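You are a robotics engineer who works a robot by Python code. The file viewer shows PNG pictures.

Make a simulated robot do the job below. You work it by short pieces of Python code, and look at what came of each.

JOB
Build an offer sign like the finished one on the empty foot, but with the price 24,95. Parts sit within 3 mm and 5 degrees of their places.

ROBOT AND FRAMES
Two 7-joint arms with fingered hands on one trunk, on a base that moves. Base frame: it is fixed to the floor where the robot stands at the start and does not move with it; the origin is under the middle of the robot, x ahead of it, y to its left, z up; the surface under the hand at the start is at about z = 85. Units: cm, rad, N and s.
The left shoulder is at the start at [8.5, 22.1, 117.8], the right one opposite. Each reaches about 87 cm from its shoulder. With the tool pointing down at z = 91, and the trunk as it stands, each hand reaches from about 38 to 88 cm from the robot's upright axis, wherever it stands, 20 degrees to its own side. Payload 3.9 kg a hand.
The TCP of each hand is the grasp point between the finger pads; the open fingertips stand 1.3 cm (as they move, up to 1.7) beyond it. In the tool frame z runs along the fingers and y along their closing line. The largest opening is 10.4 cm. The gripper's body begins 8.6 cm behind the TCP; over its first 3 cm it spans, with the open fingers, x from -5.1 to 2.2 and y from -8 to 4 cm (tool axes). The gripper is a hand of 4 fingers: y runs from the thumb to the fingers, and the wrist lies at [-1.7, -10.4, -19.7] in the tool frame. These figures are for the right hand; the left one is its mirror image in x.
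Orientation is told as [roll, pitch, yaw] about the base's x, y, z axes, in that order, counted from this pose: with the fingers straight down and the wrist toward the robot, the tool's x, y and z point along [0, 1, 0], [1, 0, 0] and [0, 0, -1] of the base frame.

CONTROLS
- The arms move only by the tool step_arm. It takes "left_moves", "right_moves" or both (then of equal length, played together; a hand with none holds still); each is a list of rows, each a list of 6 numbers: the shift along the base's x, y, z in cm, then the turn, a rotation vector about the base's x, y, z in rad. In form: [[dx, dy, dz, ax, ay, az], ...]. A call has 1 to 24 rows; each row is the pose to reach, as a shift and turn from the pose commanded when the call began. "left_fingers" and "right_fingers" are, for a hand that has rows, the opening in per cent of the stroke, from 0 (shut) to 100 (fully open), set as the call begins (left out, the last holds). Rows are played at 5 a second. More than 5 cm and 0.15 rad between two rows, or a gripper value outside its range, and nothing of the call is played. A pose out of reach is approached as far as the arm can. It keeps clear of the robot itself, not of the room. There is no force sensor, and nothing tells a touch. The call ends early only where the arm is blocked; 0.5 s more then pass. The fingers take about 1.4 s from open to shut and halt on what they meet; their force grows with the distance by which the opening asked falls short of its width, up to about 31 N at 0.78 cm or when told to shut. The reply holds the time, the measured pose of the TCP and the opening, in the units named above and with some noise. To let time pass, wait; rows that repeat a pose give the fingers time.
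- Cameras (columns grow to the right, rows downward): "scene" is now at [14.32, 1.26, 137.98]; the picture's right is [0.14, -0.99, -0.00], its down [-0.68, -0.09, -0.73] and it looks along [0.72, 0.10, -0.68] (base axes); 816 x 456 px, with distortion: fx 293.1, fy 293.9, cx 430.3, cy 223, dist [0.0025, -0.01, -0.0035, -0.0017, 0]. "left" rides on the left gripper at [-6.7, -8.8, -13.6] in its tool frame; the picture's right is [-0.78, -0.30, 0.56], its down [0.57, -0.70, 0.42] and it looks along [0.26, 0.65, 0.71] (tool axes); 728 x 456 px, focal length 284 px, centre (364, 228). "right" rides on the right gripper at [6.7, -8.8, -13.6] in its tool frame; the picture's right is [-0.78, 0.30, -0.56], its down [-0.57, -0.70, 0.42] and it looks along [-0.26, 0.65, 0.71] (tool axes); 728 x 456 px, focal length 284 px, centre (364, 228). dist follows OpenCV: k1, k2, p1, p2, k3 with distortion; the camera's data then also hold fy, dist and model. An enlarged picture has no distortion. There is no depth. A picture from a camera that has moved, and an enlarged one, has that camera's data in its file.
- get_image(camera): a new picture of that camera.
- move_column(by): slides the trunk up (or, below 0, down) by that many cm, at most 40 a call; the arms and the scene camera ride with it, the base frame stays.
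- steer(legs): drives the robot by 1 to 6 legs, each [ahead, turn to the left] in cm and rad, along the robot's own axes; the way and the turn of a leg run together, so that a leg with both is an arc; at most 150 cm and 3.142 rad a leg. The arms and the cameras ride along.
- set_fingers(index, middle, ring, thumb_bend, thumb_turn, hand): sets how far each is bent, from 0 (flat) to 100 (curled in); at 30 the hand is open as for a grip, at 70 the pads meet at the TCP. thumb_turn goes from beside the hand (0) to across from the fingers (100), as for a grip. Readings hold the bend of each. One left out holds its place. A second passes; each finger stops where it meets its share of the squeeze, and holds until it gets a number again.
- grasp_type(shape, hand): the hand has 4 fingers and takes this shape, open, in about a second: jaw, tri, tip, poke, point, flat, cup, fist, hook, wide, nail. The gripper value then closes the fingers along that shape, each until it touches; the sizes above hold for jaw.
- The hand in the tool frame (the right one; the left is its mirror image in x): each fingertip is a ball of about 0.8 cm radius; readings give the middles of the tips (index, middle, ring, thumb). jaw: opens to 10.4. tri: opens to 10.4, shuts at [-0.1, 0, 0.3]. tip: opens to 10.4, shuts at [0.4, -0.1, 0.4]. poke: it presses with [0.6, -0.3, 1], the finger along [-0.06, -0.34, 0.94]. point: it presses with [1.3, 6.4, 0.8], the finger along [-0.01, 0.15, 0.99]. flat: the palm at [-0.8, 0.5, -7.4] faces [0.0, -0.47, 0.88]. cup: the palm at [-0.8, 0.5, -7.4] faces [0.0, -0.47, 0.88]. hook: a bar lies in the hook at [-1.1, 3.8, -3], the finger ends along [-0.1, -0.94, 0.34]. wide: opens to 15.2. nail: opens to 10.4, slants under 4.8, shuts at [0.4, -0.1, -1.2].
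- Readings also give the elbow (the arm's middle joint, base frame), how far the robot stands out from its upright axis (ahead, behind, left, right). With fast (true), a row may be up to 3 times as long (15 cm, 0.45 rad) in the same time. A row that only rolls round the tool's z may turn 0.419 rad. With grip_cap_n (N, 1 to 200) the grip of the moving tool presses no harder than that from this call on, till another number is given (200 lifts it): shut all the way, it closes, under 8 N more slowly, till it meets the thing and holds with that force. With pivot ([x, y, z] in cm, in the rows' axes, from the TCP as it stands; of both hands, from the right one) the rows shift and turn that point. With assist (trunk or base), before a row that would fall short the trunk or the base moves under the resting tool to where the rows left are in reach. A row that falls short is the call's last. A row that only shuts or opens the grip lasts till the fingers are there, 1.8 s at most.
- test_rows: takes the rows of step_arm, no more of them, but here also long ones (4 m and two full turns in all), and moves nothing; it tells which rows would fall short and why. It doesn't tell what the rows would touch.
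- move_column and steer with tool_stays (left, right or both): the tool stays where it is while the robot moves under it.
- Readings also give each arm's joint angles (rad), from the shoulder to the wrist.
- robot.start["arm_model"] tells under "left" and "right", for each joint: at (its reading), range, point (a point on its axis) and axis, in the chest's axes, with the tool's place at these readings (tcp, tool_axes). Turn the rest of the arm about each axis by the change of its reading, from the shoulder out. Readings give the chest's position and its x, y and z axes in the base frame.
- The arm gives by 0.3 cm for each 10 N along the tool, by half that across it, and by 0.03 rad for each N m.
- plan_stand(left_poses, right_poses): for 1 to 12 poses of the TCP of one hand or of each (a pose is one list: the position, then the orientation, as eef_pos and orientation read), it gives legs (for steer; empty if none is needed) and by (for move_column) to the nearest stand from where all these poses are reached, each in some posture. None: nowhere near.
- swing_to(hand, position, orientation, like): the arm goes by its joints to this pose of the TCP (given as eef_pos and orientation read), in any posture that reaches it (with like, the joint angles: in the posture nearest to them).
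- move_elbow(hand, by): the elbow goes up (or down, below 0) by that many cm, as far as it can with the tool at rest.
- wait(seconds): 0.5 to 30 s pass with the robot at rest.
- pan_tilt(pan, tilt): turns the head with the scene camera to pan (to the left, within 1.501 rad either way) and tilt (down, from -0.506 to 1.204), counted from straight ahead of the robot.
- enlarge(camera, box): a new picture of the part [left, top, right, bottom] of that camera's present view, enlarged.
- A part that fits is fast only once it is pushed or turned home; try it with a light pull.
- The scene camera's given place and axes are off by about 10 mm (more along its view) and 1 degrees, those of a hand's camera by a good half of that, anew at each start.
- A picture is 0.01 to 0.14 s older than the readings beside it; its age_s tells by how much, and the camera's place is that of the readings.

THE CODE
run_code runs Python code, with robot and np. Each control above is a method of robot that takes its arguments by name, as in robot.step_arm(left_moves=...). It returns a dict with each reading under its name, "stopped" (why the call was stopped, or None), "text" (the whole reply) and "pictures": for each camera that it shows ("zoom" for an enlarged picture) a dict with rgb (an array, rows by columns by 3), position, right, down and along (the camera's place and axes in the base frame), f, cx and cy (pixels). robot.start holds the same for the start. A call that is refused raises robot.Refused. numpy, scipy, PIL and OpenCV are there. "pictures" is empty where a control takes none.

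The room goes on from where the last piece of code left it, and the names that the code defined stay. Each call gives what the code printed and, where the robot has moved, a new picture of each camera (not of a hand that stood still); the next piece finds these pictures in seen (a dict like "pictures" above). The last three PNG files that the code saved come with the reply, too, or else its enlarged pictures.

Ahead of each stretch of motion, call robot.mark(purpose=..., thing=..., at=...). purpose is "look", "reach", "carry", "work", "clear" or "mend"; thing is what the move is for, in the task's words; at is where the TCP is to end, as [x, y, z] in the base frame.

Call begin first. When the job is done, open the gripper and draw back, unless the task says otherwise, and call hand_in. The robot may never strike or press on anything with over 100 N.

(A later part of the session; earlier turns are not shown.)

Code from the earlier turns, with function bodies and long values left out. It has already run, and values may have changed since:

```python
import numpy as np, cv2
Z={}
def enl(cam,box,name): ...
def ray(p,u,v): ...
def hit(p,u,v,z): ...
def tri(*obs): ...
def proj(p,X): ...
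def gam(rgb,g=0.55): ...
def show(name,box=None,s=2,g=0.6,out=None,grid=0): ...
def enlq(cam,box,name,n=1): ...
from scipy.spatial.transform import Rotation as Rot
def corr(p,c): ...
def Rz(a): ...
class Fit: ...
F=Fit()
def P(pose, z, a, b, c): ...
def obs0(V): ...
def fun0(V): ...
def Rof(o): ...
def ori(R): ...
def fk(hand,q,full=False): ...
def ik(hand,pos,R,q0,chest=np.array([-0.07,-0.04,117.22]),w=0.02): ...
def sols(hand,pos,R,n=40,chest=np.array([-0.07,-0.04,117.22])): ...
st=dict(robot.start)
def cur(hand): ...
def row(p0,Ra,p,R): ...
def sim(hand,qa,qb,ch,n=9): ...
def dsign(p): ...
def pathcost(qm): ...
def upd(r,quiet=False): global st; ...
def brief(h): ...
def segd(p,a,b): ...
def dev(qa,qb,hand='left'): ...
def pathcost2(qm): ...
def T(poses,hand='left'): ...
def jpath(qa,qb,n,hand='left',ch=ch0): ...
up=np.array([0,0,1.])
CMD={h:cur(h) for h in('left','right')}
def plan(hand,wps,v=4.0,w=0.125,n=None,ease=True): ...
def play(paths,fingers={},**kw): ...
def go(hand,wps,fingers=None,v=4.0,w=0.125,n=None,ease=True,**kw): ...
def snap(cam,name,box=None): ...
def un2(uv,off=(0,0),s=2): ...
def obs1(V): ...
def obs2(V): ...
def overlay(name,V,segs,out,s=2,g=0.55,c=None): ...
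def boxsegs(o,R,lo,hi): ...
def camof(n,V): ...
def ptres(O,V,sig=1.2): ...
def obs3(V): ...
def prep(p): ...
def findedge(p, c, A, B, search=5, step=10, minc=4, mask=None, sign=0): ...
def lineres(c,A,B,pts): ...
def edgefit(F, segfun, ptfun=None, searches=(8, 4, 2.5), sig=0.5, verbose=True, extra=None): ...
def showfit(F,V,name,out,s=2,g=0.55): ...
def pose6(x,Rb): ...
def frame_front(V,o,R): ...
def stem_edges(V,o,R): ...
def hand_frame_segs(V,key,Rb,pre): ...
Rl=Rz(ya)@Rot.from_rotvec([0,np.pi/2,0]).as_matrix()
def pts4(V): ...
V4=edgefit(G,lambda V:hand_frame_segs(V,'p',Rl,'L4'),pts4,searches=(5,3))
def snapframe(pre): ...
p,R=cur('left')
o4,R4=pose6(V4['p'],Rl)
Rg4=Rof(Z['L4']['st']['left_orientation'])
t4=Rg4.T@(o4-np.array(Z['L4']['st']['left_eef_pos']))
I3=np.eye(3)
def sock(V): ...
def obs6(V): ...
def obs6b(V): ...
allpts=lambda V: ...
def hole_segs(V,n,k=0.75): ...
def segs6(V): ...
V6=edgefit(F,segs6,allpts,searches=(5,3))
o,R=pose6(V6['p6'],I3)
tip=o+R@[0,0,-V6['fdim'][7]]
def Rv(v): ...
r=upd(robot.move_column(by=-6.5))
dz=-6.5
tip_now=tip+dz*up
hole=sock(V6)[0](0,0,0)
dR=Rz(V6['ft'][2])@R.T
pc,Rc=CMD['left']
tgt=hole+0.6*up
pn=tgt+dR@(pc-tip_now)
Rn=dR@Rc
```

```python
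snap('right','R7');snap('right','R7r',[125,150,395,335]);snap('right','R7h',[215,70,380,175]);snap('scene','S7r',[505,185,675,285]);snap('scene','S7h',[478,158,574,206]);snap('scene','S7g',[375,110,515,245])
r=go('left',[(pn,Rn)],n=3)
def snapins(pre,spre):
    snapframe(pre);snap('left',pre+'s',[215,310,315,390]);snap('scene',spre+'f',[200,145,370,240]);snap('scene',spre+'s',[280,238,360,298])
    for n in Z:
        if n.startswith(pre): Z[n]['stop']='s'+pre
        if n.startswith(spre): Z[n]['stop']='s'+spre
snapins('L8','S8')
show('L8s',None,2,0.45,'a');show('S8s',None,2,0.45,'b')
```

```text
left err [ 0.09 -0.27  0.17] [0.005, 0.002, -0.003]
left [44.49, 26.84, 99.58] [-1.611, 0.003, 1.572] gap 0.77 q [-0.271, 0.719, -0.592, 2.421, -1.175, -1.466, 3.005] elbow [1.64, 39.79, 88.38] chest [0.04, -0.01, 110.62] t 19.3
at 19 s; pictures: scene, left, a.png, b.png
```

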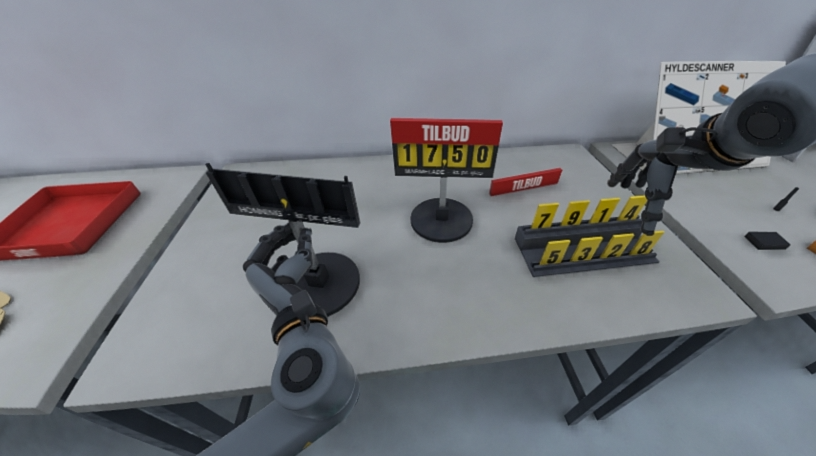

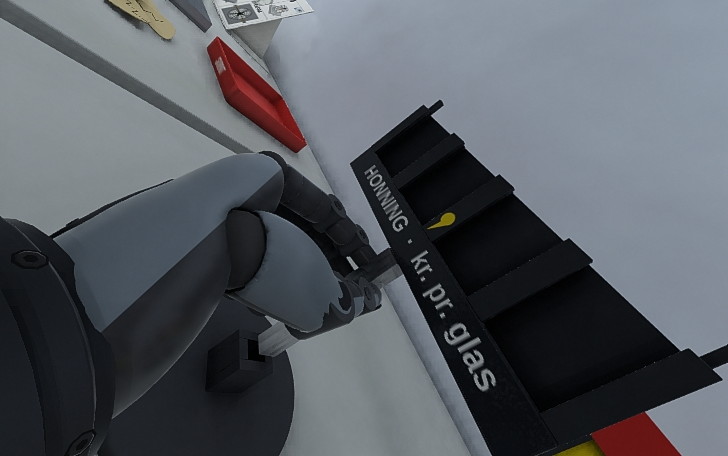

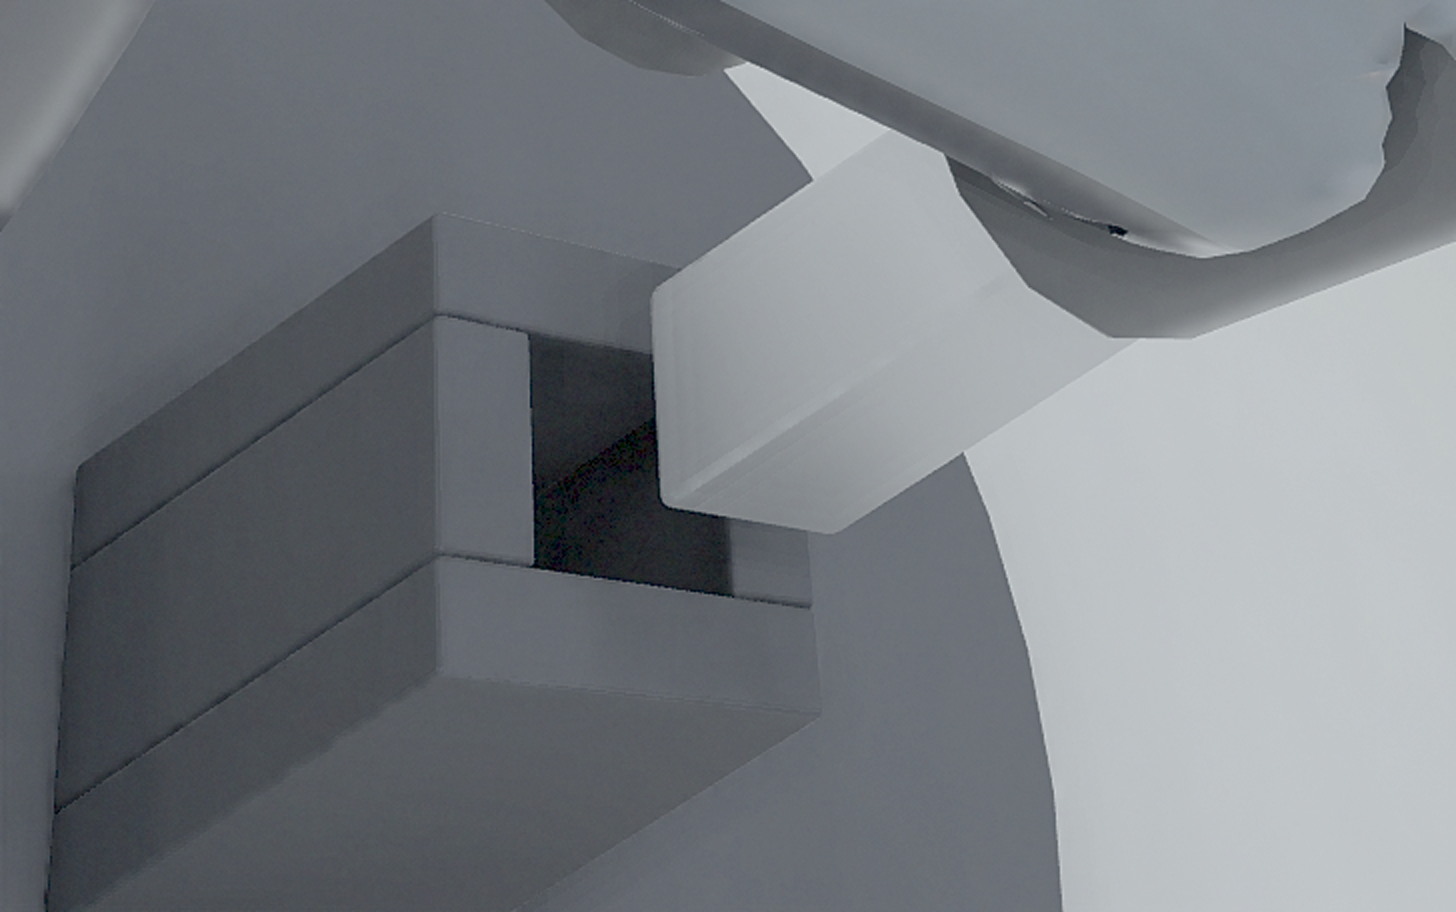

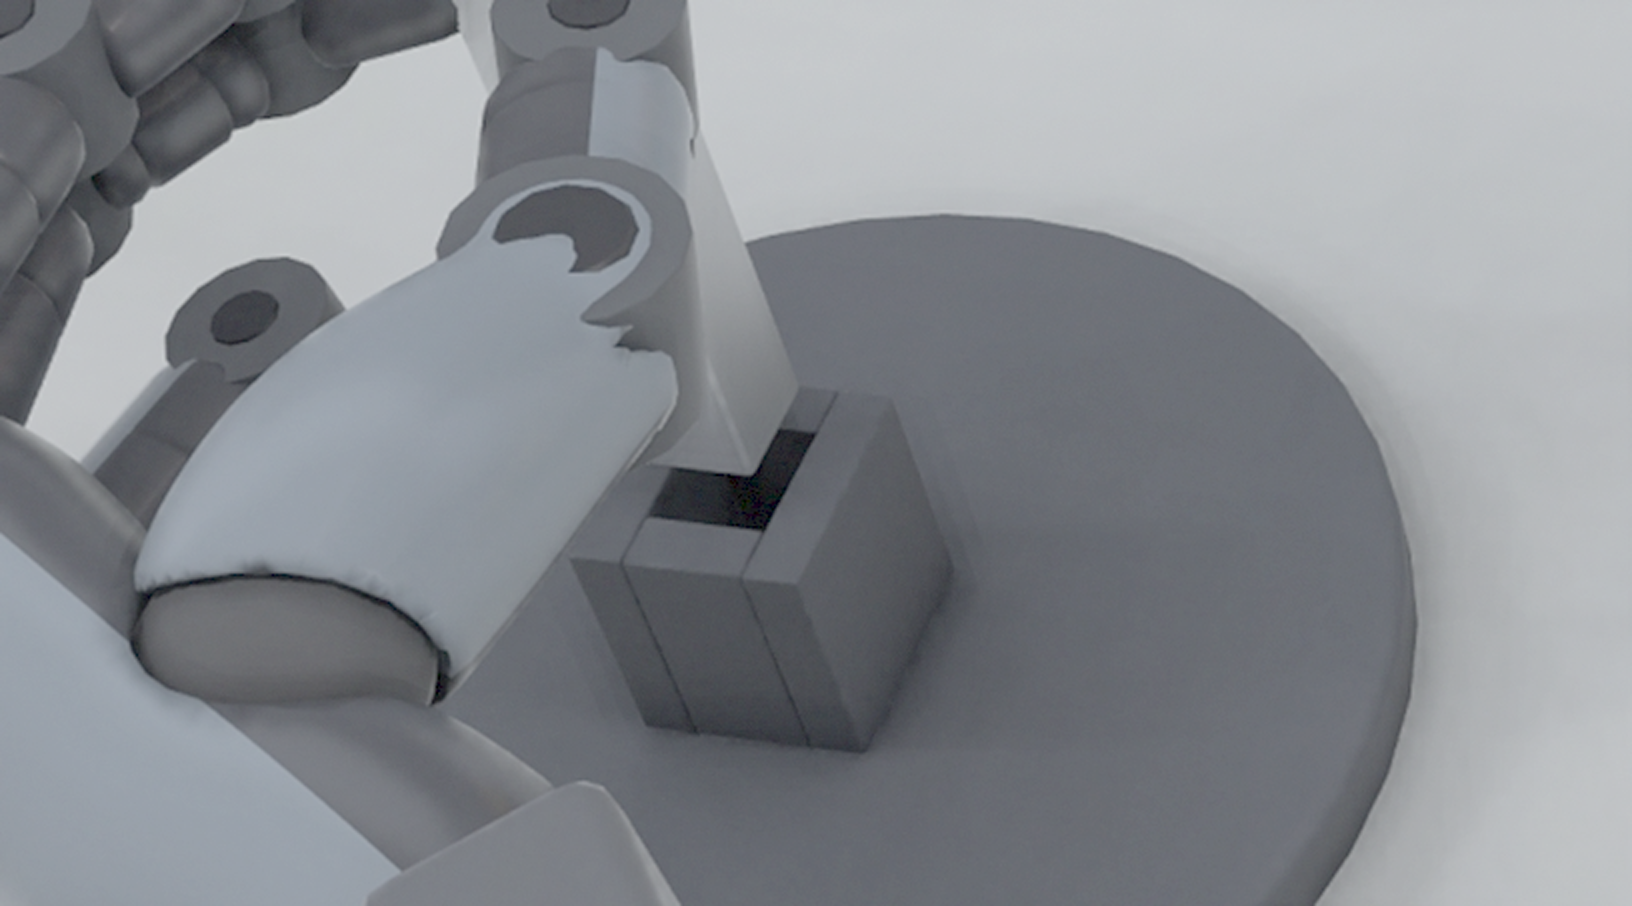

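```python
for s_ in ['sL8','sS8']: F.add(s_,[0]*6,[.06,.06,.06,.0012,.0012,.0012])
def relcam(n,V,o,R):
    c=camof(n,V);M=np.stack([c['right'],c['down'],c['along']],1);return M.T@(o-c['position']),M.T@R
def fromcam(n,V,t,Rr):
    c=camof(n,V);M=np.stack([c['right'],c['down'],c['along']],1);return c['position']+M@t,M@Rr
V=dict(V6);V['sL8']=np.zeros(6)
o8,R8=fromcam('L8',V,*relcam('L6',V6,*pose6(V6['p6'],I3)))
F.add('p8',list(o8)+list(Rot.from_matrix(R8).as_rotvec()))
def stem_sil(V,key,pre,spre,hide=0):
    o,R=pose6(V[key],I3);E,f=frame_front(V,o,R);g,Ls=stem_edges(V,o,R);W=V['W'];Tf,Hb,Hf,pp,wp,wo,sw,Ls=V['fdim']
    S=[(pre+n,a,b) for n in 'bc' for a,b in E]+[(pre+'a',*E[0]),(pre+'a',*E[1])]
    S+=[(pre+'a',g(-1,1,-.2),g(-1,1,-1.2)),(pre+'a',g(1,-1,-.8),g(1,-1,-2.0))]
    S+=[(pre+'t',g(-1,1,-Ls+.2),g(-1,1,-Ls+1.7)),(pre+'t',g(1,-1,-Ls+.3),g(1,-1,-Ls+2.4)),(pre+'t',g(-1,.8,-Ls),g(-1,-.8,-Ls)),(pre+'t',g(-.8,-1,-Ls),g(.8,-1,-Ls))]
    n=spre+'f';S+=[(n,f(W/2-.3,0),f(1.5,0)),(n,f(-2.5,0),f(-W/2+.3,0)),(n,f(W/2,.3),f(W/2,Hf-.3)),(n,f(-W/2,.3,Tf/2),f(-W/2,Hf-.3,Tf/2)),(n,f(W/2-1,Hf,Tf/2),f(-W/2+1.3,Hf,Tf/2))]
    n=spre+'s';S+=[(n,g(1,-1,-Ls+.3),g(1,-1,-Ls+3)),(n,g(-1,.7,-Ls),g(-1,-.8,-Ls)),(n,g(-.8,-1,-Ls),g(.8,-1,-Ls))]
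    return S
def obs8(V):
    s,hi,ho=sock(V);fb=V['fb']
    O=[(s(ho,-1,1),'L8s',(436,211)),(s(ho,1,-1),'L8s',(821,715)),(s(ho,-1,-1),'L8s',(439,673)),(s(hi,-1,1),'L8s',(528,333)),(s(hi,1,-1),'L8s',(734,596)),(s(hi,-1,-1),'L8s',(535,567)),(s(ho,-1,1,fb),'L8s',(77,467)),
       (s(hi,1,-1),'S8s',(816,433)),(s(hi,-1,-1),'S8s',(765,530)),(s(hi,-1,1),'S8s',(649,517)),(s(ho,1,-1),'S8s',(891,396)),(s(ho,-1,-1),'S8s',(796,585)),(s(ho,-1,1),'S8s',(570,559)),(s(ho,-1,-1,fb),'S8s',(867,752)),(s(ho,-1,1,fb),'S8s',(647,725))]
    o,R=pose6(V['p8'],I3);g,Ls=stem_edges(V,o,R)
    O+=[(g(-1,1,-Ls),'L8s',(649,292)),(g(-1,-1,-Ls),'L8s',(662,505)),(g(1,-1,-Ls),'L8s',(834,535)),(g(-1,-1,-Ls),'S8s',(750,475)),(g(1,-1,-Ls),'S8s',(799,387))]
    return [(X,n,un2(uv)) for X,n,uv in O]
def segs8(V):
    V['W']=V['hdim'][0];s,hi,ho=sock(V)
    S=stem_sil(V,'p6','L6','S6')+stem_sil(V,'p8','L8','S8')
    for n in ['foot','footL','L6s','S6s']: S+=hole_segs(V,n)
    S+=[('L8s',s(hi,-1,.8),s(hi,-1,-.8)),('L8s',s(hi,-.8,-1),s(hi,.8,-1)),('L8s',s(hi,-.8,1),s(hi,0.1,1)),('L8s',s(hi,1,-.4),s(hi,1,-.9)),('S8s',s(hi,-1,.8),s(hi,-1,-.8)),('S8s',s(hi,-.8,-1),s(hi,.8,-1))]
    return S
def same(V):
    a=relcam('L6',V,*pose6(V['p6'],I3));b=relcam('L8',V,*pose6(V['p8'],I3))
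    return [(a[0]-b[0])/0.03,Rot.from_matrix(a[1]@b[1].T).as_rotvec()/0.004,[(V['sd']-V['fdim'][6])/0.01]]
allpts8=lambda V:allpts(V)+obs8(V)
F.solve(lambda V:ptres(allpts8(V),V)+same(V),verbose=False)
V8=edgefit(F,segs8,allpts8,searches=(5,3),extra=same)
showfit(F,V8,'L8s','a',g=.45);showfit(F,V8,'S8s','b',g=.45)
o,R=pose6(V8['p8'],I3);tip=o+R@[0,0,-V8['fdim'][7]];hole=sock(V8)[0](0,0,0);print('tip',tip,'hole',hole,np.round(hole-tip,3).tolist())
```

```text
scene [-1.165, -0.446, -0.515, 0.013, 0.017, 0.005] +- [0.112, 0.109, 0.227, 0.002, 0.001, 0.001]
left [0.004, 0.422, -0.444, 0.004, 0.006, 0.017] +- [0.066, 0.071, 0.114, 0.001, 0.002, 0.001]
right [0.334, 0.024, -0.22, -0.007, 0.008, 0.006] +- [0.248, 0.165, 0.174, 0.003, 0.004, 0.003]
zt 85.269 +- 0.063
hd [82.251, -15.529, 0.418] +- [0.143, 0.175, 0.003]
hdim [20.499, 4.362, 1.197] +- [0.075, 0.037, 0.036]
sg [66.51, 5.62, 0.094] +- [0.1, 0.111, 0.004]
sgz [12.687, 20.05] +- [0.095, 0.078]
rk [61.175, -13.503, 0.253] +- [0.184, 0.162, 0.003]
rkd [4.105, 6.57, 11.035, 7.642, 6.909, 0.02] +- [0.033, 0.04, 0.14, 0.147, 0.059, 0.036]
ft [44.955, 26.99, -0.015] +- [0.061, 0.078, 0.003]
ftd [1.494, 2.827, 4.694] +- [0.007, 0.014, 0.089]
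fl [69.362, 45.09, 0.416] +- [0.078, 0.07, 0.002]
fdim [1.107, 2.208, 7.393, 4.956, 1.259, 0.958, 1.337, 11.397] +- [0.015, 0.014, 0.027, 0.021, 0.016, 0.01, 0.006, 0.043]
fpt [0.282, 2.448, 0.23, 1.22] +- [0.015, 0.016, 0.015, 0.015]
fl2 [63.437, 51.604, 0.411] +- [0.092, 0.091, 0.002]
sL0 [0.03, 0.015, -0.004, -0.0, 0.0, 0.001] +- [0.061, 0.06, 0.05, 0.001, 0.001, 0.001]
sR0 [0.008, 0.001, -0.003, -0.0, 0.0, 0.0] +- [0.06, 0.059, 0.06, 0.001, 0.001, 0.001]
sL1 [0.01, -0.027, 0.028, -0.0, 0.0, -0.001] +- [0.053, 0.051, 0.047, 0.001, 0.001, 0.001]
sL2 [-0.008, -0.009, -0.001, 0.0, 0.0, -0.0] +- [0.053, 0.055, 0.051, 0.001, 0.001, 0.001]
sL3 [-0.026, -0.02, -0.035, 0.0, 0.0, -0.0] +- [0.059, 0.059, 0.056, 0.001, 0.001, 0.001]
sS2 [0.008, 0.003, 0.007, -0.0, 0.0, -0.0] +- [0.056, 0.055, 0.059, 0.001, 0.001, 0.001]
fl3 [63.098, 51.992, 0.411] +- [0.103, 0.089, 0.002]
sL6 [0.016, 0.021, -0.014, 0.0, 0.0, 0.0] +- [0.047, 0.044, 0.045, 0.001, 0.001, 0.001]
sS6 [-0.013, -0.006, -0.007, 0.0, 0.0, -0.0] +- [0.044, 0.044, 0.048, 0.001, 0.001, 0.001]
p6 [44.912, 26.284, 109.663, 0.008, 0.046, -0.02] +- [0.063, 0.073, 0.08, 0.001, 0.002, 0.002]
sd 1.34 +- 0.007
fb 1.283 +- 0.098
sL8 [-0.021, 0.03, 0.02, -0.001, -0.0, 0.001] +- [0.047, 0.045, 0.045, 0.001, 0.001, 0.001]
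sS8 [-0.004, -0.042, 0.006, 0.0, -0.0, 0.0] +- [0.043, 0.049, 0.049, 0.001, 0.001, 0.001]
p8 [44.976, 26.85, 102.288, 0.002, -0.001, -0.02] +- [0.062, 0.072, 0.075, 0.001, 0.002, 0.002]
rms 0.6451152983116407
tip [44.99 26.87 90.89] hole [44.95 26.99 89.96] [-0.035, 0.12, -0.928]
at 19 s; pictures: a.png, b.png
```

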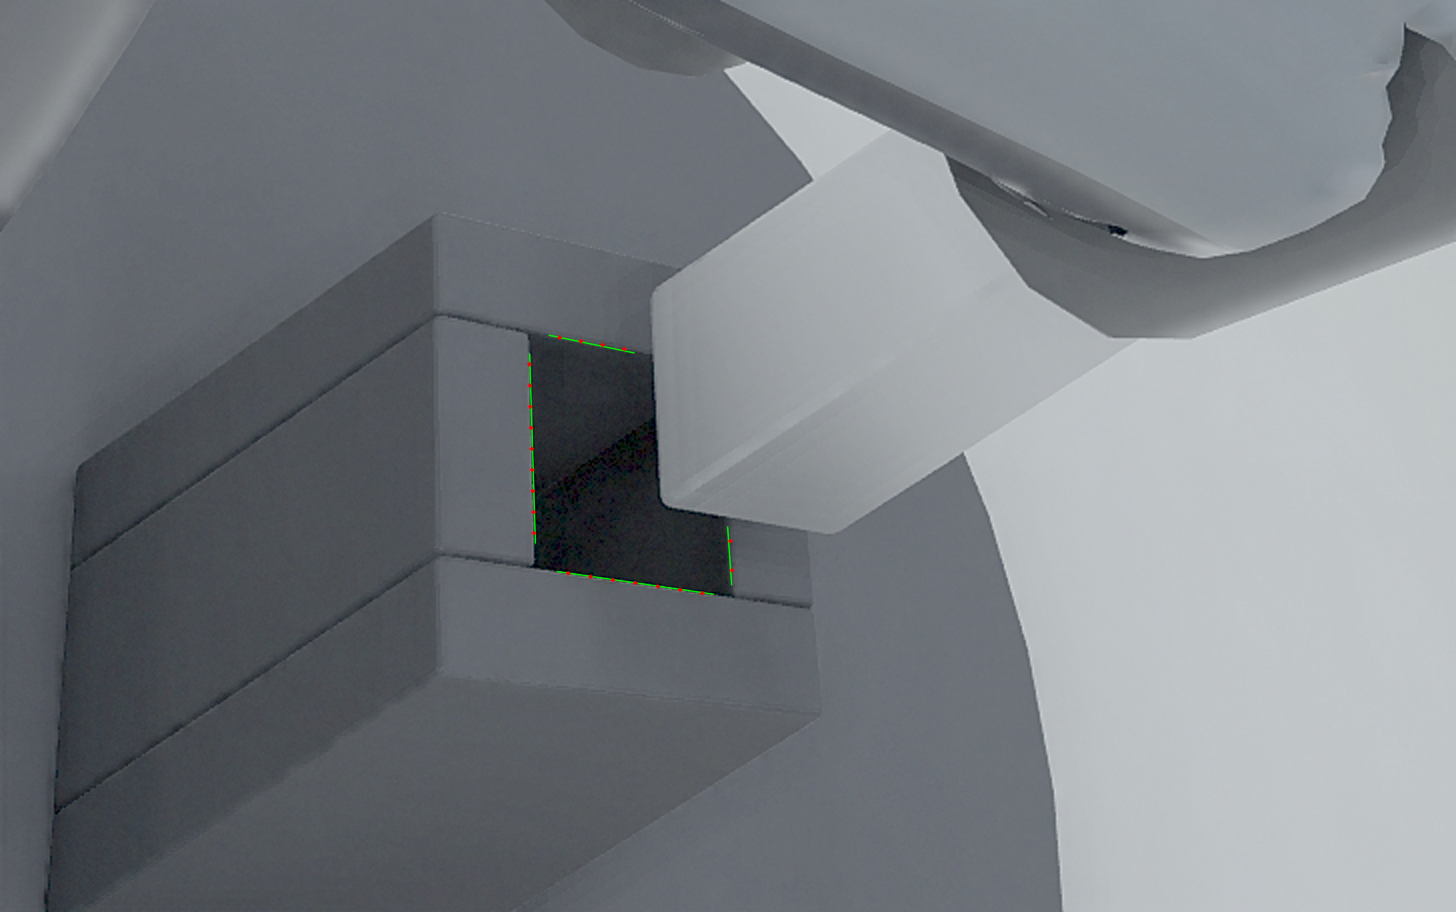

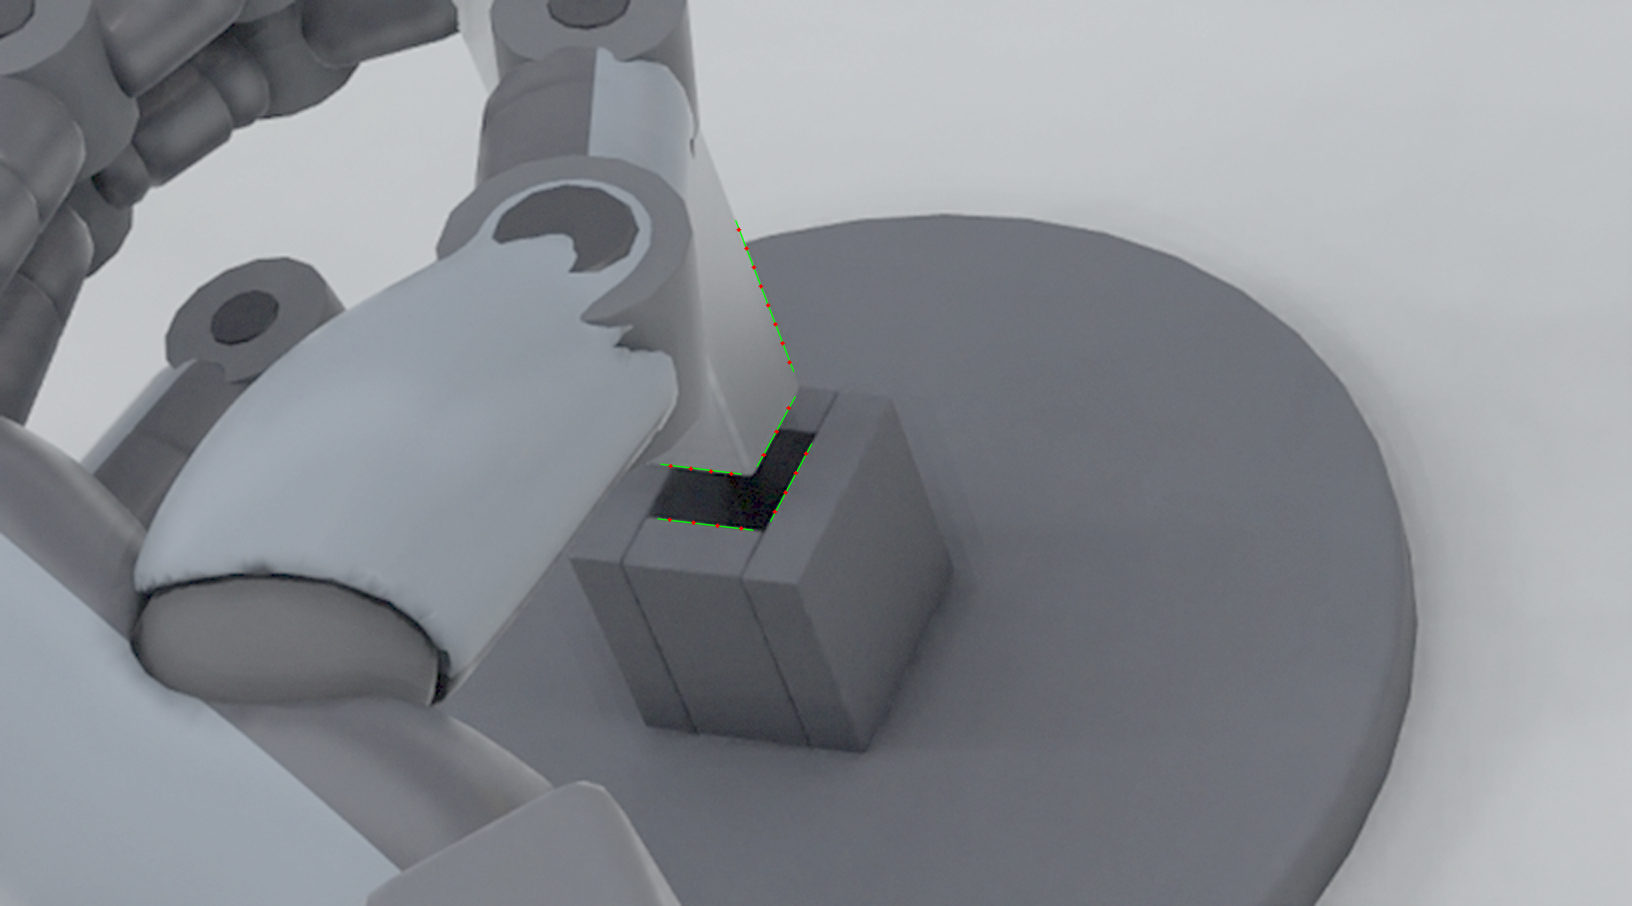

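```python
robot.mark(purpose='work',thing='frame stem into the foot',at=[44.45,26.95,95.2])
pc,Rc=CMD['left']
r=go('left',[(pc+[-0.035,0.12,-0.75],Rc)],n=2)
snapins('L9','S9')
def localins(pre,spre,Vp,prev,prevkey):
    G=Fit()
    fixed={k:Vp[k] for k in['scene','left','fdim','sd','hdim','ft','ftd','zt','fb','fpt']};fixed['W']=Vp['hdim'][0]
    V=dict(fixed);V['s'+pre]=np.zeros(6)
    rel=relcam(prev,Vp,*pose6(Vp[prevkey],I3));o,R=fromcam(pre,V,*rel)
    G.add('p',list(o)+list(Rot.from_matrix(R).as_rotvec()));G.add('s'+pre,[0]*6,[.08]*3+[.0015]*3);G.add('s'+spre,[0]*6,[.08]*3+[.0015]*3)
    def segs(V):
        V.update(fixed);s,hi,ho=sock(V);fb=V['fb'];hh=V['ftd'][2]
        S=stem_sil(V,'p',pre,spre)
        S+=[(pre+'s',s(hi,-1,.8),s(hi,-1,-.8)),(pre+'s',s(hi,-.8,-1),s(hi,.8,-1)),(pre+'s',s(ho,-1,1,hh-.3),s(ho,-1,1,fb+.3)),(pre+'s',s(ho,-1,.8),s(ho,-1,-.8)),(pre+'s',s(ho,-.8,-1),s(ho,.8,-1)),(spre+'s',s(hi,-1,.8),s(hi,-1,-.8)),(spre+'s',s(hi,-.8,-1),s(hi,.8,-1))]
        return S
    def ex(V):
        V.update(fixed);a=relcam(pre,V,*pose6(V['p'],I3));return [(a[0]-rel[0])/0.03,Rot.from_matrix(a[1]@rel[1].T).as_rotvec()/0.005]
    for k in('scene','left'): G.add(k,Vp[k],1e-5)
    V=edgefit(G,segs,None,searches=(5,3,2),extra=ex,verbose=False);V.update(fixed)
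    o,R=pose6(V['p'],I3);tip=o+R@[0,0,-V['fdim'][7]];hole=sock(V)[0](0,0,0);print('rot',np.round(V['p'][3:],4).tolist(),'hole-tip',np.round(hole-tip,3).tolist())
    return G,V
G9,V9=localins('L9','S9',V8,'L8','p8')
showfit(G9,V9,'L9s','a',g=.45);showfit(G9,V9,'S9s','b',g=.45)
```

```text
left err [-0.02 -0.15 -0.  ] [0.005, 0.002, -0.003]
left [44.34, 27.08, 98.66] [-1.611, 0.003, 1.572] gap 0.8 q [-0.332, 0.648, -0.559, 2.4, -1.227, -1.386, 3.005] elbow [0.01, 38.1, 87.38] chest [0.03, -0.01, 110.63] t 20.0
rot [-0.0005, -0.0006, -0.0189] hole-tip [0.101, -0.065, -0.029]
at 20 s; pictures: scene, left, a.png, b.png
```

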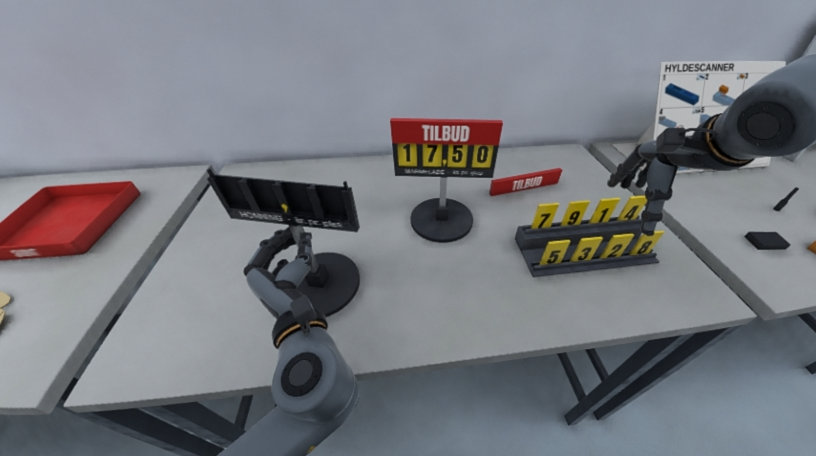

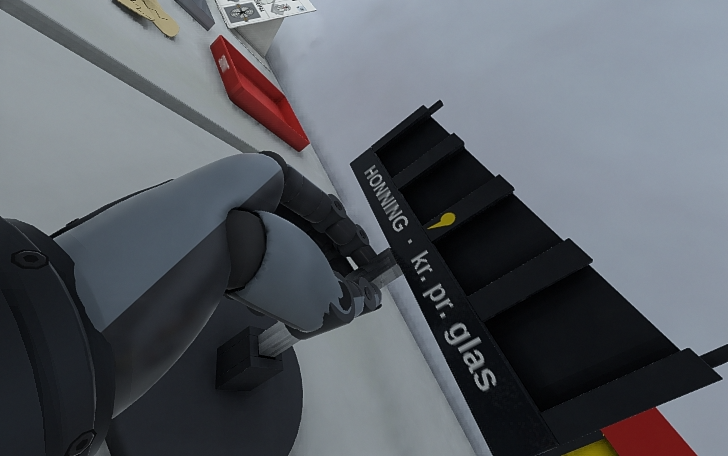

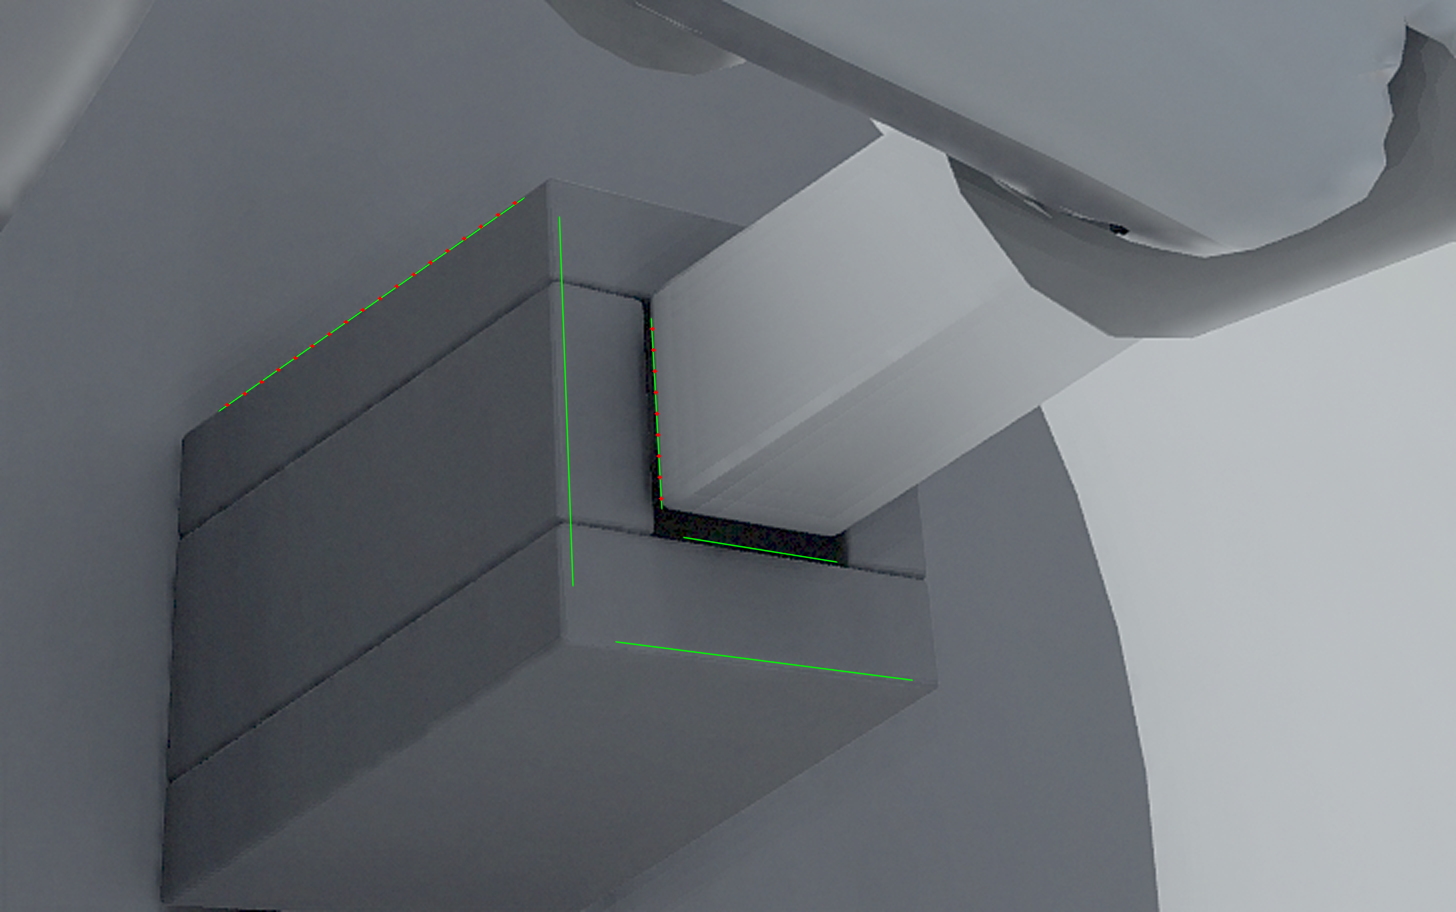

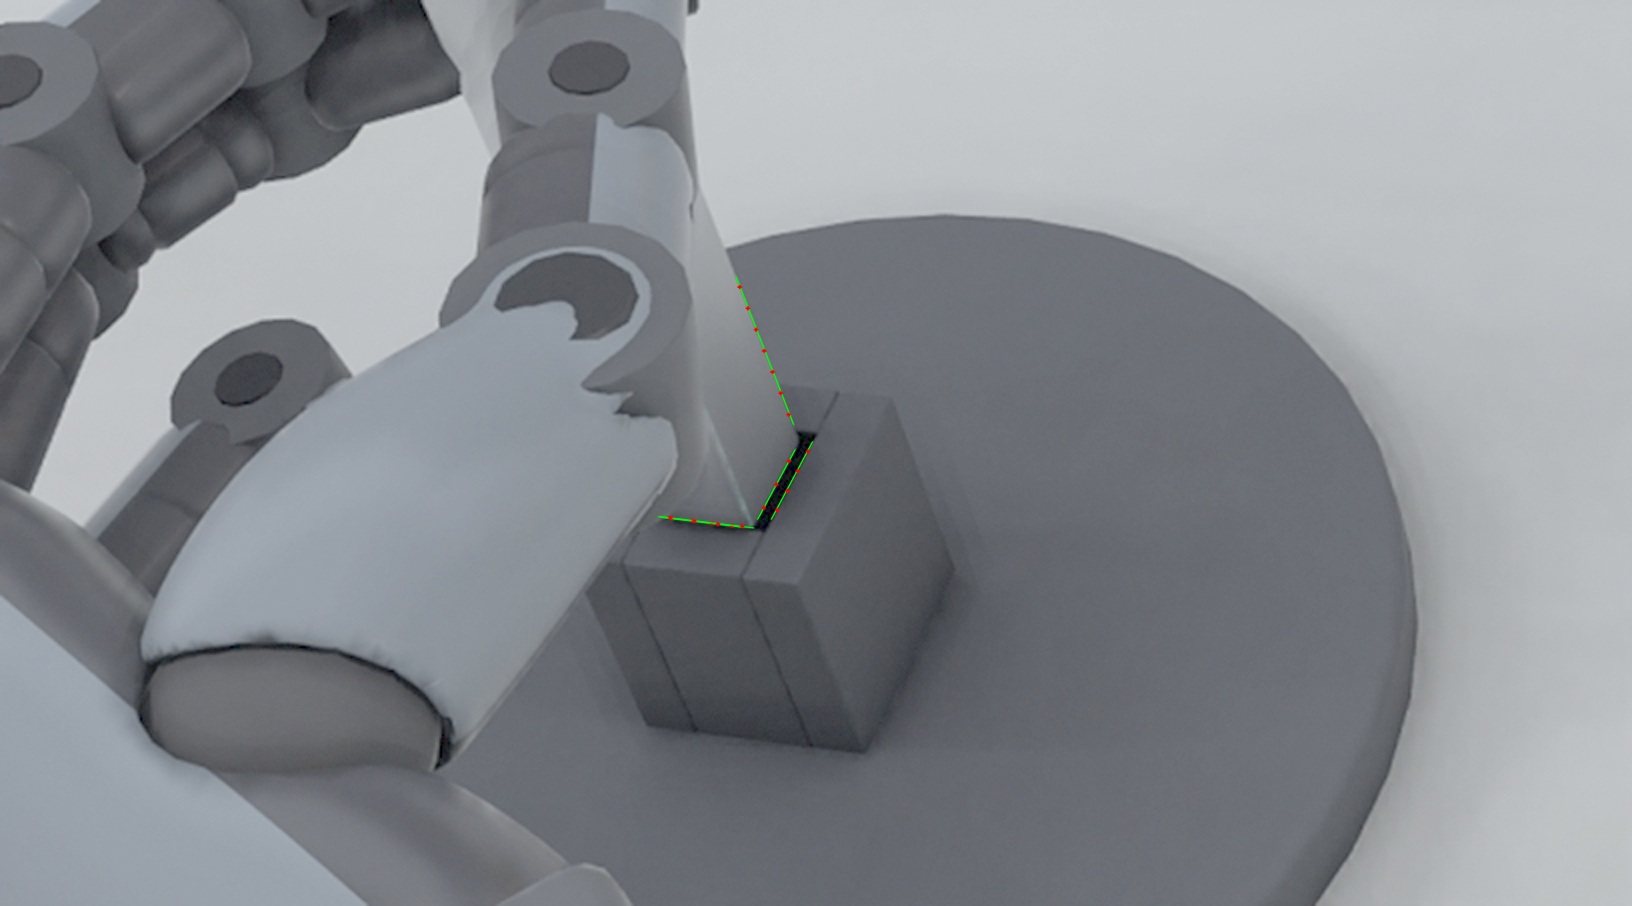

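```python
fixed={k:V8[k] for k in['fdim','sd','hdim','ft','ftd','zt','fb','fpt']};fixed['W']=V8['hdim'][0]
rel=relcam('L8',V8,*pose6(V8['p8'],I3))
def p9(V):
    V.update(fixed);s,hi,ho=sock(V);fb=V['fb']
    O=[(s(ho,-1,1),'L9s',(549,178)),(s(ho,1,-1),'L9s',(938,688)),(s(ho,-1,-1),'L9s',(565,643)),(s(hi,-1,1),'L9s',(643,299)),(s(hi,-1,-1),'L9s',(655,535)),(s(hi,1,-1),'L9s',(847,567)),(s(ho,-1,1,fb),'L9s',(182,439)),(s(ho,-1,-1,fb),'L9s',(160,902)),
     (s(hi,1,-1),'S9s',(816,433)),(s(hi,-1,-1),'S9s',(765,530)),(s(ho,1,-1),'S9s',(891,397)),(s(ho,-1,-1),'S9s',(796,585)),(s(ho,-1,-1,fb),'S9s',(867,752)),(s(ho,-1,1,fb),'S9s',(647,725))]
    return [(X,n,un2(uv)) for X,n,uv in O]
def sg9(V): V.update(fixed);return stem_sil(V,'p','L9','S9')
def ex9(V):
    V.update(fixed);a=relcam('L9',V,*pose6(V['p'],I3));return [(a[0]-rel[0])/0.02,Rot.from_matrix(a[1]@rel[1].T).as_rotvec()/0.003]
V9=edgefit(G9,sg9,p9,searches=(3,2),extra=ex9,verbose=False);V9.update(fixed)
o,R=pose6(V9['p'],I3);tip=o+R@[0,0,-V9['fdim'][7]];print(np.round(V9['p'][3:],4).tolist(),np.round(hole-tip,3).tolist())
```

```text
code6:29: RuntimeWarning: invalid value encountered in sqrt
  V=un(o.x);C=np.linalg.pinv(o.jac.T@o.jac);S=un(np.sqrt(np.diag(C)))
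[1.344, -0.3277, 0.0343] [-20948.135, -12084.485, 10772.369]
at 20 s; pictures: none, as the robot has not moved
```

```python
def _solve(s,fun,loss='soft_l1',verbose=True):
    ks=list(s.v);ix=np.cumsum([0]+[len(s.v[k]) for k in ks])
    def un(x):
        V=dict(getattr(s,'fixed',{}));V.update({k:(x[ix[i]:ix[i+1]] if ix[i+1]-ix[i]>1 else x[ix[i]]) for i,k in enumerate(ks)});return V
    def f(x):
        V=un(x);r=[np.ravel(a) for a in fun(V)]
        r+=[np.ravel((V[k]-m)/g) for k,(m,g) in s.pr.items() if k in s.v]
        return np.concatenate(r)
    x=np.concatenate([s.v[k] for k in ks]).astype(float);lam=1e-4
    npri=sum(len(s.v[k]) for k in s.pr if k in s.v)
    def wts(r):
        w=1/np.sqrt(1+(r/2)**2) if loss=='soft_l1' else 1/(1+(r/2)**2)
        if npri: w[-npri:]=1
        return w
    r=f(x)
    for it in range(25):
        w=wts(r);J=np.stack([(f(x+1e-5*e)-r)/1e-5 for e in np.eye(len(x))],1)
        H=J.T@(J*w[:,None]);g=J.T@(w*r);c0=w@r**2;ok=False
        for k in range(10):
            dx=-np.linalg.solve(H+lam*np.diag(np.diag(H))+1e-9*np.eye(len(x)),g);r2=f(x+dx)
            if w@r2**2<=c0: ok=True;lam/=10;break
            lam*=10
        if not ok: break
        x=x+dx;r=r2
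        if c0-w@r2**2<2e-3: break
    V=un(x);sd=np.sqrt(np.abs(np.diag(np.linalg.inv(H+1e-9*np.eye(len(x))))));s.sd={k:sd[ix[i]:ix[i+1]] for i,k in enumerate(ks)}
    for k in ks: s.v[k]=np.atleast_1d(V[k])
    if verbose:
        for k in ks:
            if not(k[0]=='s' and k[1] in 'LRS'): print(k,np.round(V[k],3).tolist(),'+-',np.round(s.sd[k],3).tolist())
        print('rms',round(float(np.sqrt(np.mean(r**2))),2),'n',len(r))
    s.res=r;return V
Fit.solve=_solve
def curV(F):
    V=dict(getattr(F,'fixed',{}));V.update({k:(v if len(v)>1 else v[0]) for k,v in F.v.items()});return V
def edgefit(F,segfun,ptfun=None,searches=(8,4,2.5),sig=0.5,verbose=True,extra=None,minc=4):
    for it,sr in enumerate(searches):
        V=curV(F);S=segfun(V);C={};E=[]
        for s in S:
            n=s[0]
            if n not in C: C[n]=camof(n,V)
            E.append(findedge(Z[n],C[n],s[1],s[2],sr,minc=minc,mask=Z[n].get('mask'),sign=s[3] if len(s)>3 else 0))
        def fun(V):
            C={};r=[]
            for s,e in zip(segfun(V),E):
                if len(e)==0: continue
                n=s[0]
                if n not in C: C[n]=camof(n,V)
                r.append(lineres(C[n],s[1],s[2],e)/(sig*max(1,np.sqrt(len(e)/3))))
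            if ptfun: r+=ptres(ptfun(V),V)
            if extra: r+=extra(V)
            return r
        V=F.solve(fun,loss='cauchy' if it else 'soft_l1',verbose=verbose and it==len(searches)-1)
    F.E=E;F.S=segfun(V)
    return V
G9=Fit();G9.fixed=dict(fixed,scene=V8['scene'],left=V8['left'])
o,R=fromcam('L9',G9.fixed,*rel);G9.add('p',list(o)+list(Rot.from_matrix(R).as_rotvec()));G9.add('sL9',[0]*6,[.08]*3+[.0015]*3);G9.add('sS9',[0]*6,[.08]*3+[.0015]*3)
G9.solve(lambda V:ptres(p9(V),V)+ex9(V),verbose=False)
V9=edgefit(G9,sg9,p9,searches=(3,2),extra=ex9)
o,R=pose6(V9['p'],I3);tip=o+R@[0,0,-V9['fdim'][7]];print(np.round(hole-tip,3).tolist())
```

```text
p [44.813, 27.023, 101.486, 0.0, -0.001, -0.019] +- [0.028, 0.02, 0.028, 0.001, 0.001, 0.001]
rms 0.26 n 404
[0.133, -0.036, -0.126]
at 20 s; pictures: none, as the robot has not moved
```

```python
pc,Rc=CMD['left']
r=play({'left':[(pc+[0.14,-0.05,0],Rc),(pc+[0.14,-0.05,-0.15],Rc),(pc+[0.14,-0.05,-0.4],Rc),(pc+[0.14,-0.05,-0.7],Rc)]})
snapins('LA','SA');show('LAs',None,2,0.45,'a');show('SAs',None,2,0.45,'b')
```

```text
left err [-0.23 -0.06  0.5 ] [0.005, -0.003, -0.002]
left [44.27, 27.12, 98.46] [-1.616, 0.003, 1.573] gap 0.75 q [-0.363, 0.583, -0.534, 2.377, -1.269, -1.321, 3.005] elbow [-1.26, 36.88, 86.94] chest [0.01, -0.05, 110.75] t 21.2
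at 21 s; pictures: scene, a.png, b.png
```

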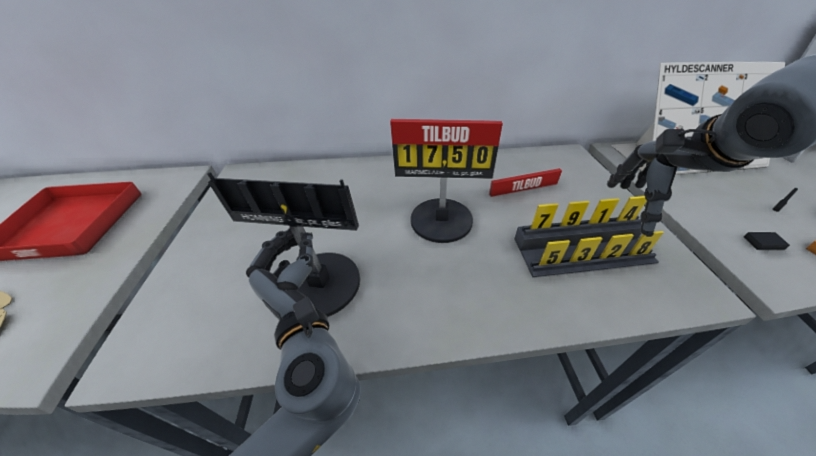

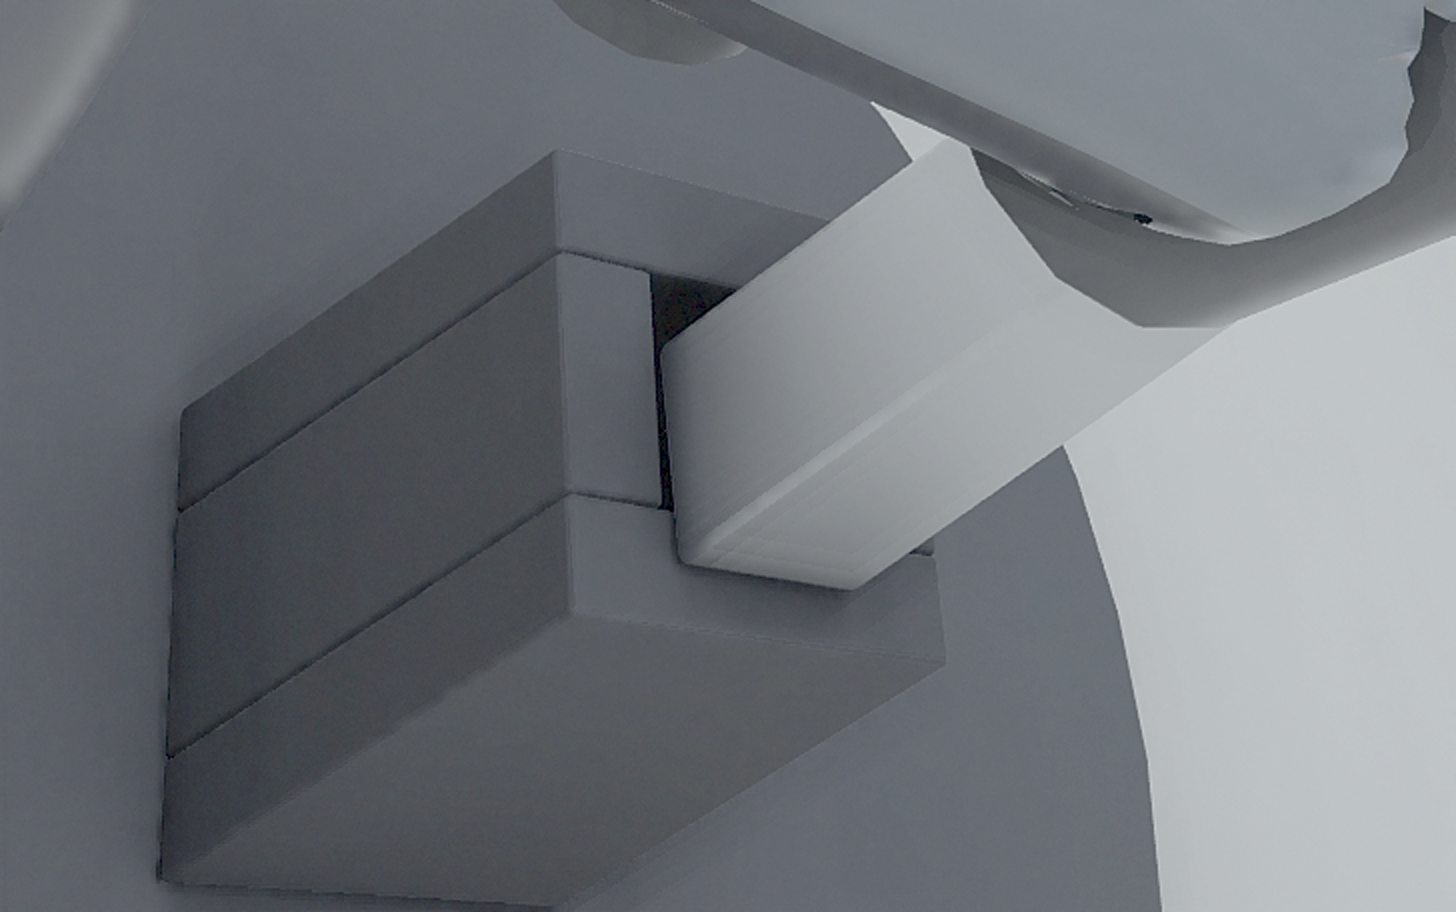

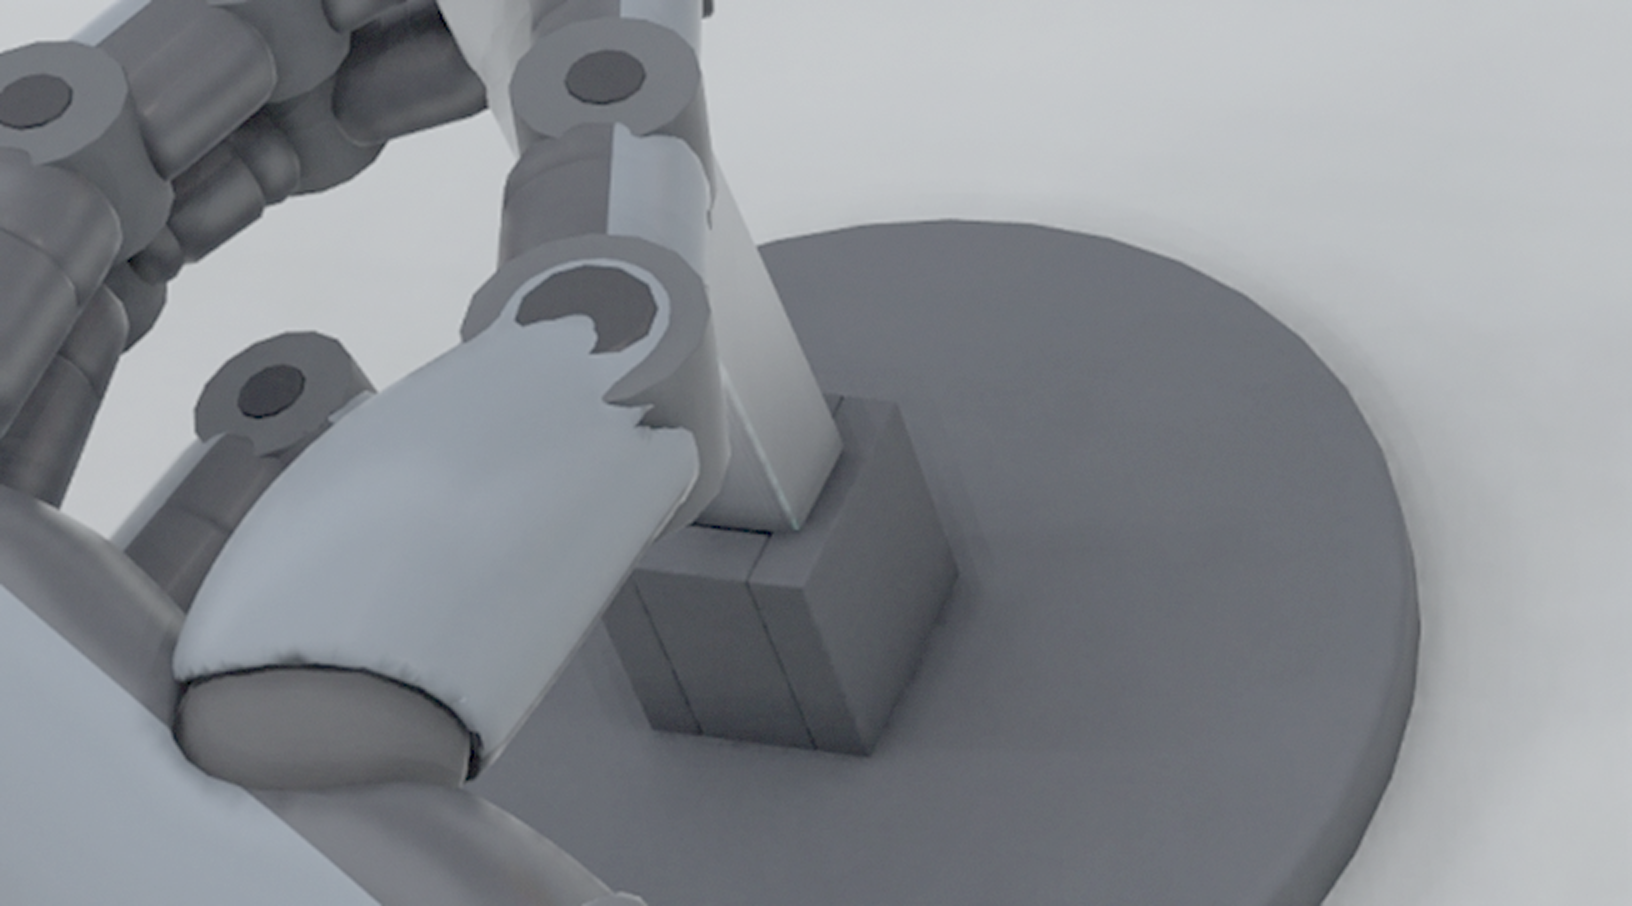

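```python
robot.mark(purpose='mend',thing='frame stem (caught on the socket rim)',at=[44.45,27.1,98.8])
pc,Rc=CMD['left']
r=go('left',[(pc+[0,0,0.85],Rc)],n=2)
snapins('LB','SB');show('LBs',None,2,0.45,'a');show('SBs',None,2,0.45,'b');print(st['left_fingertips'])
```

```text
left err [ 0.11 -0.17  0.08] [0.005, 0.002, -0.003]
left [44.61, 27.01, 98.89] [-1.611, 0.003, 1.572] gap 0.76 q [-0.354, 0.576, -0.531, 2.391, -1.251, -1.325, 2.972] elbow [-1.24, 36.32, 86.67] chest [0.04, -0.15, 110.75] t 22.0
[[-0.82, 1.24, 0.46], [1.08, 1.21, 0.25], [2.98, -0.46, -6.34], [0.07, -1.24, 0.21]]
at 22 s; pictures: scene, left, a.png, b.png
```

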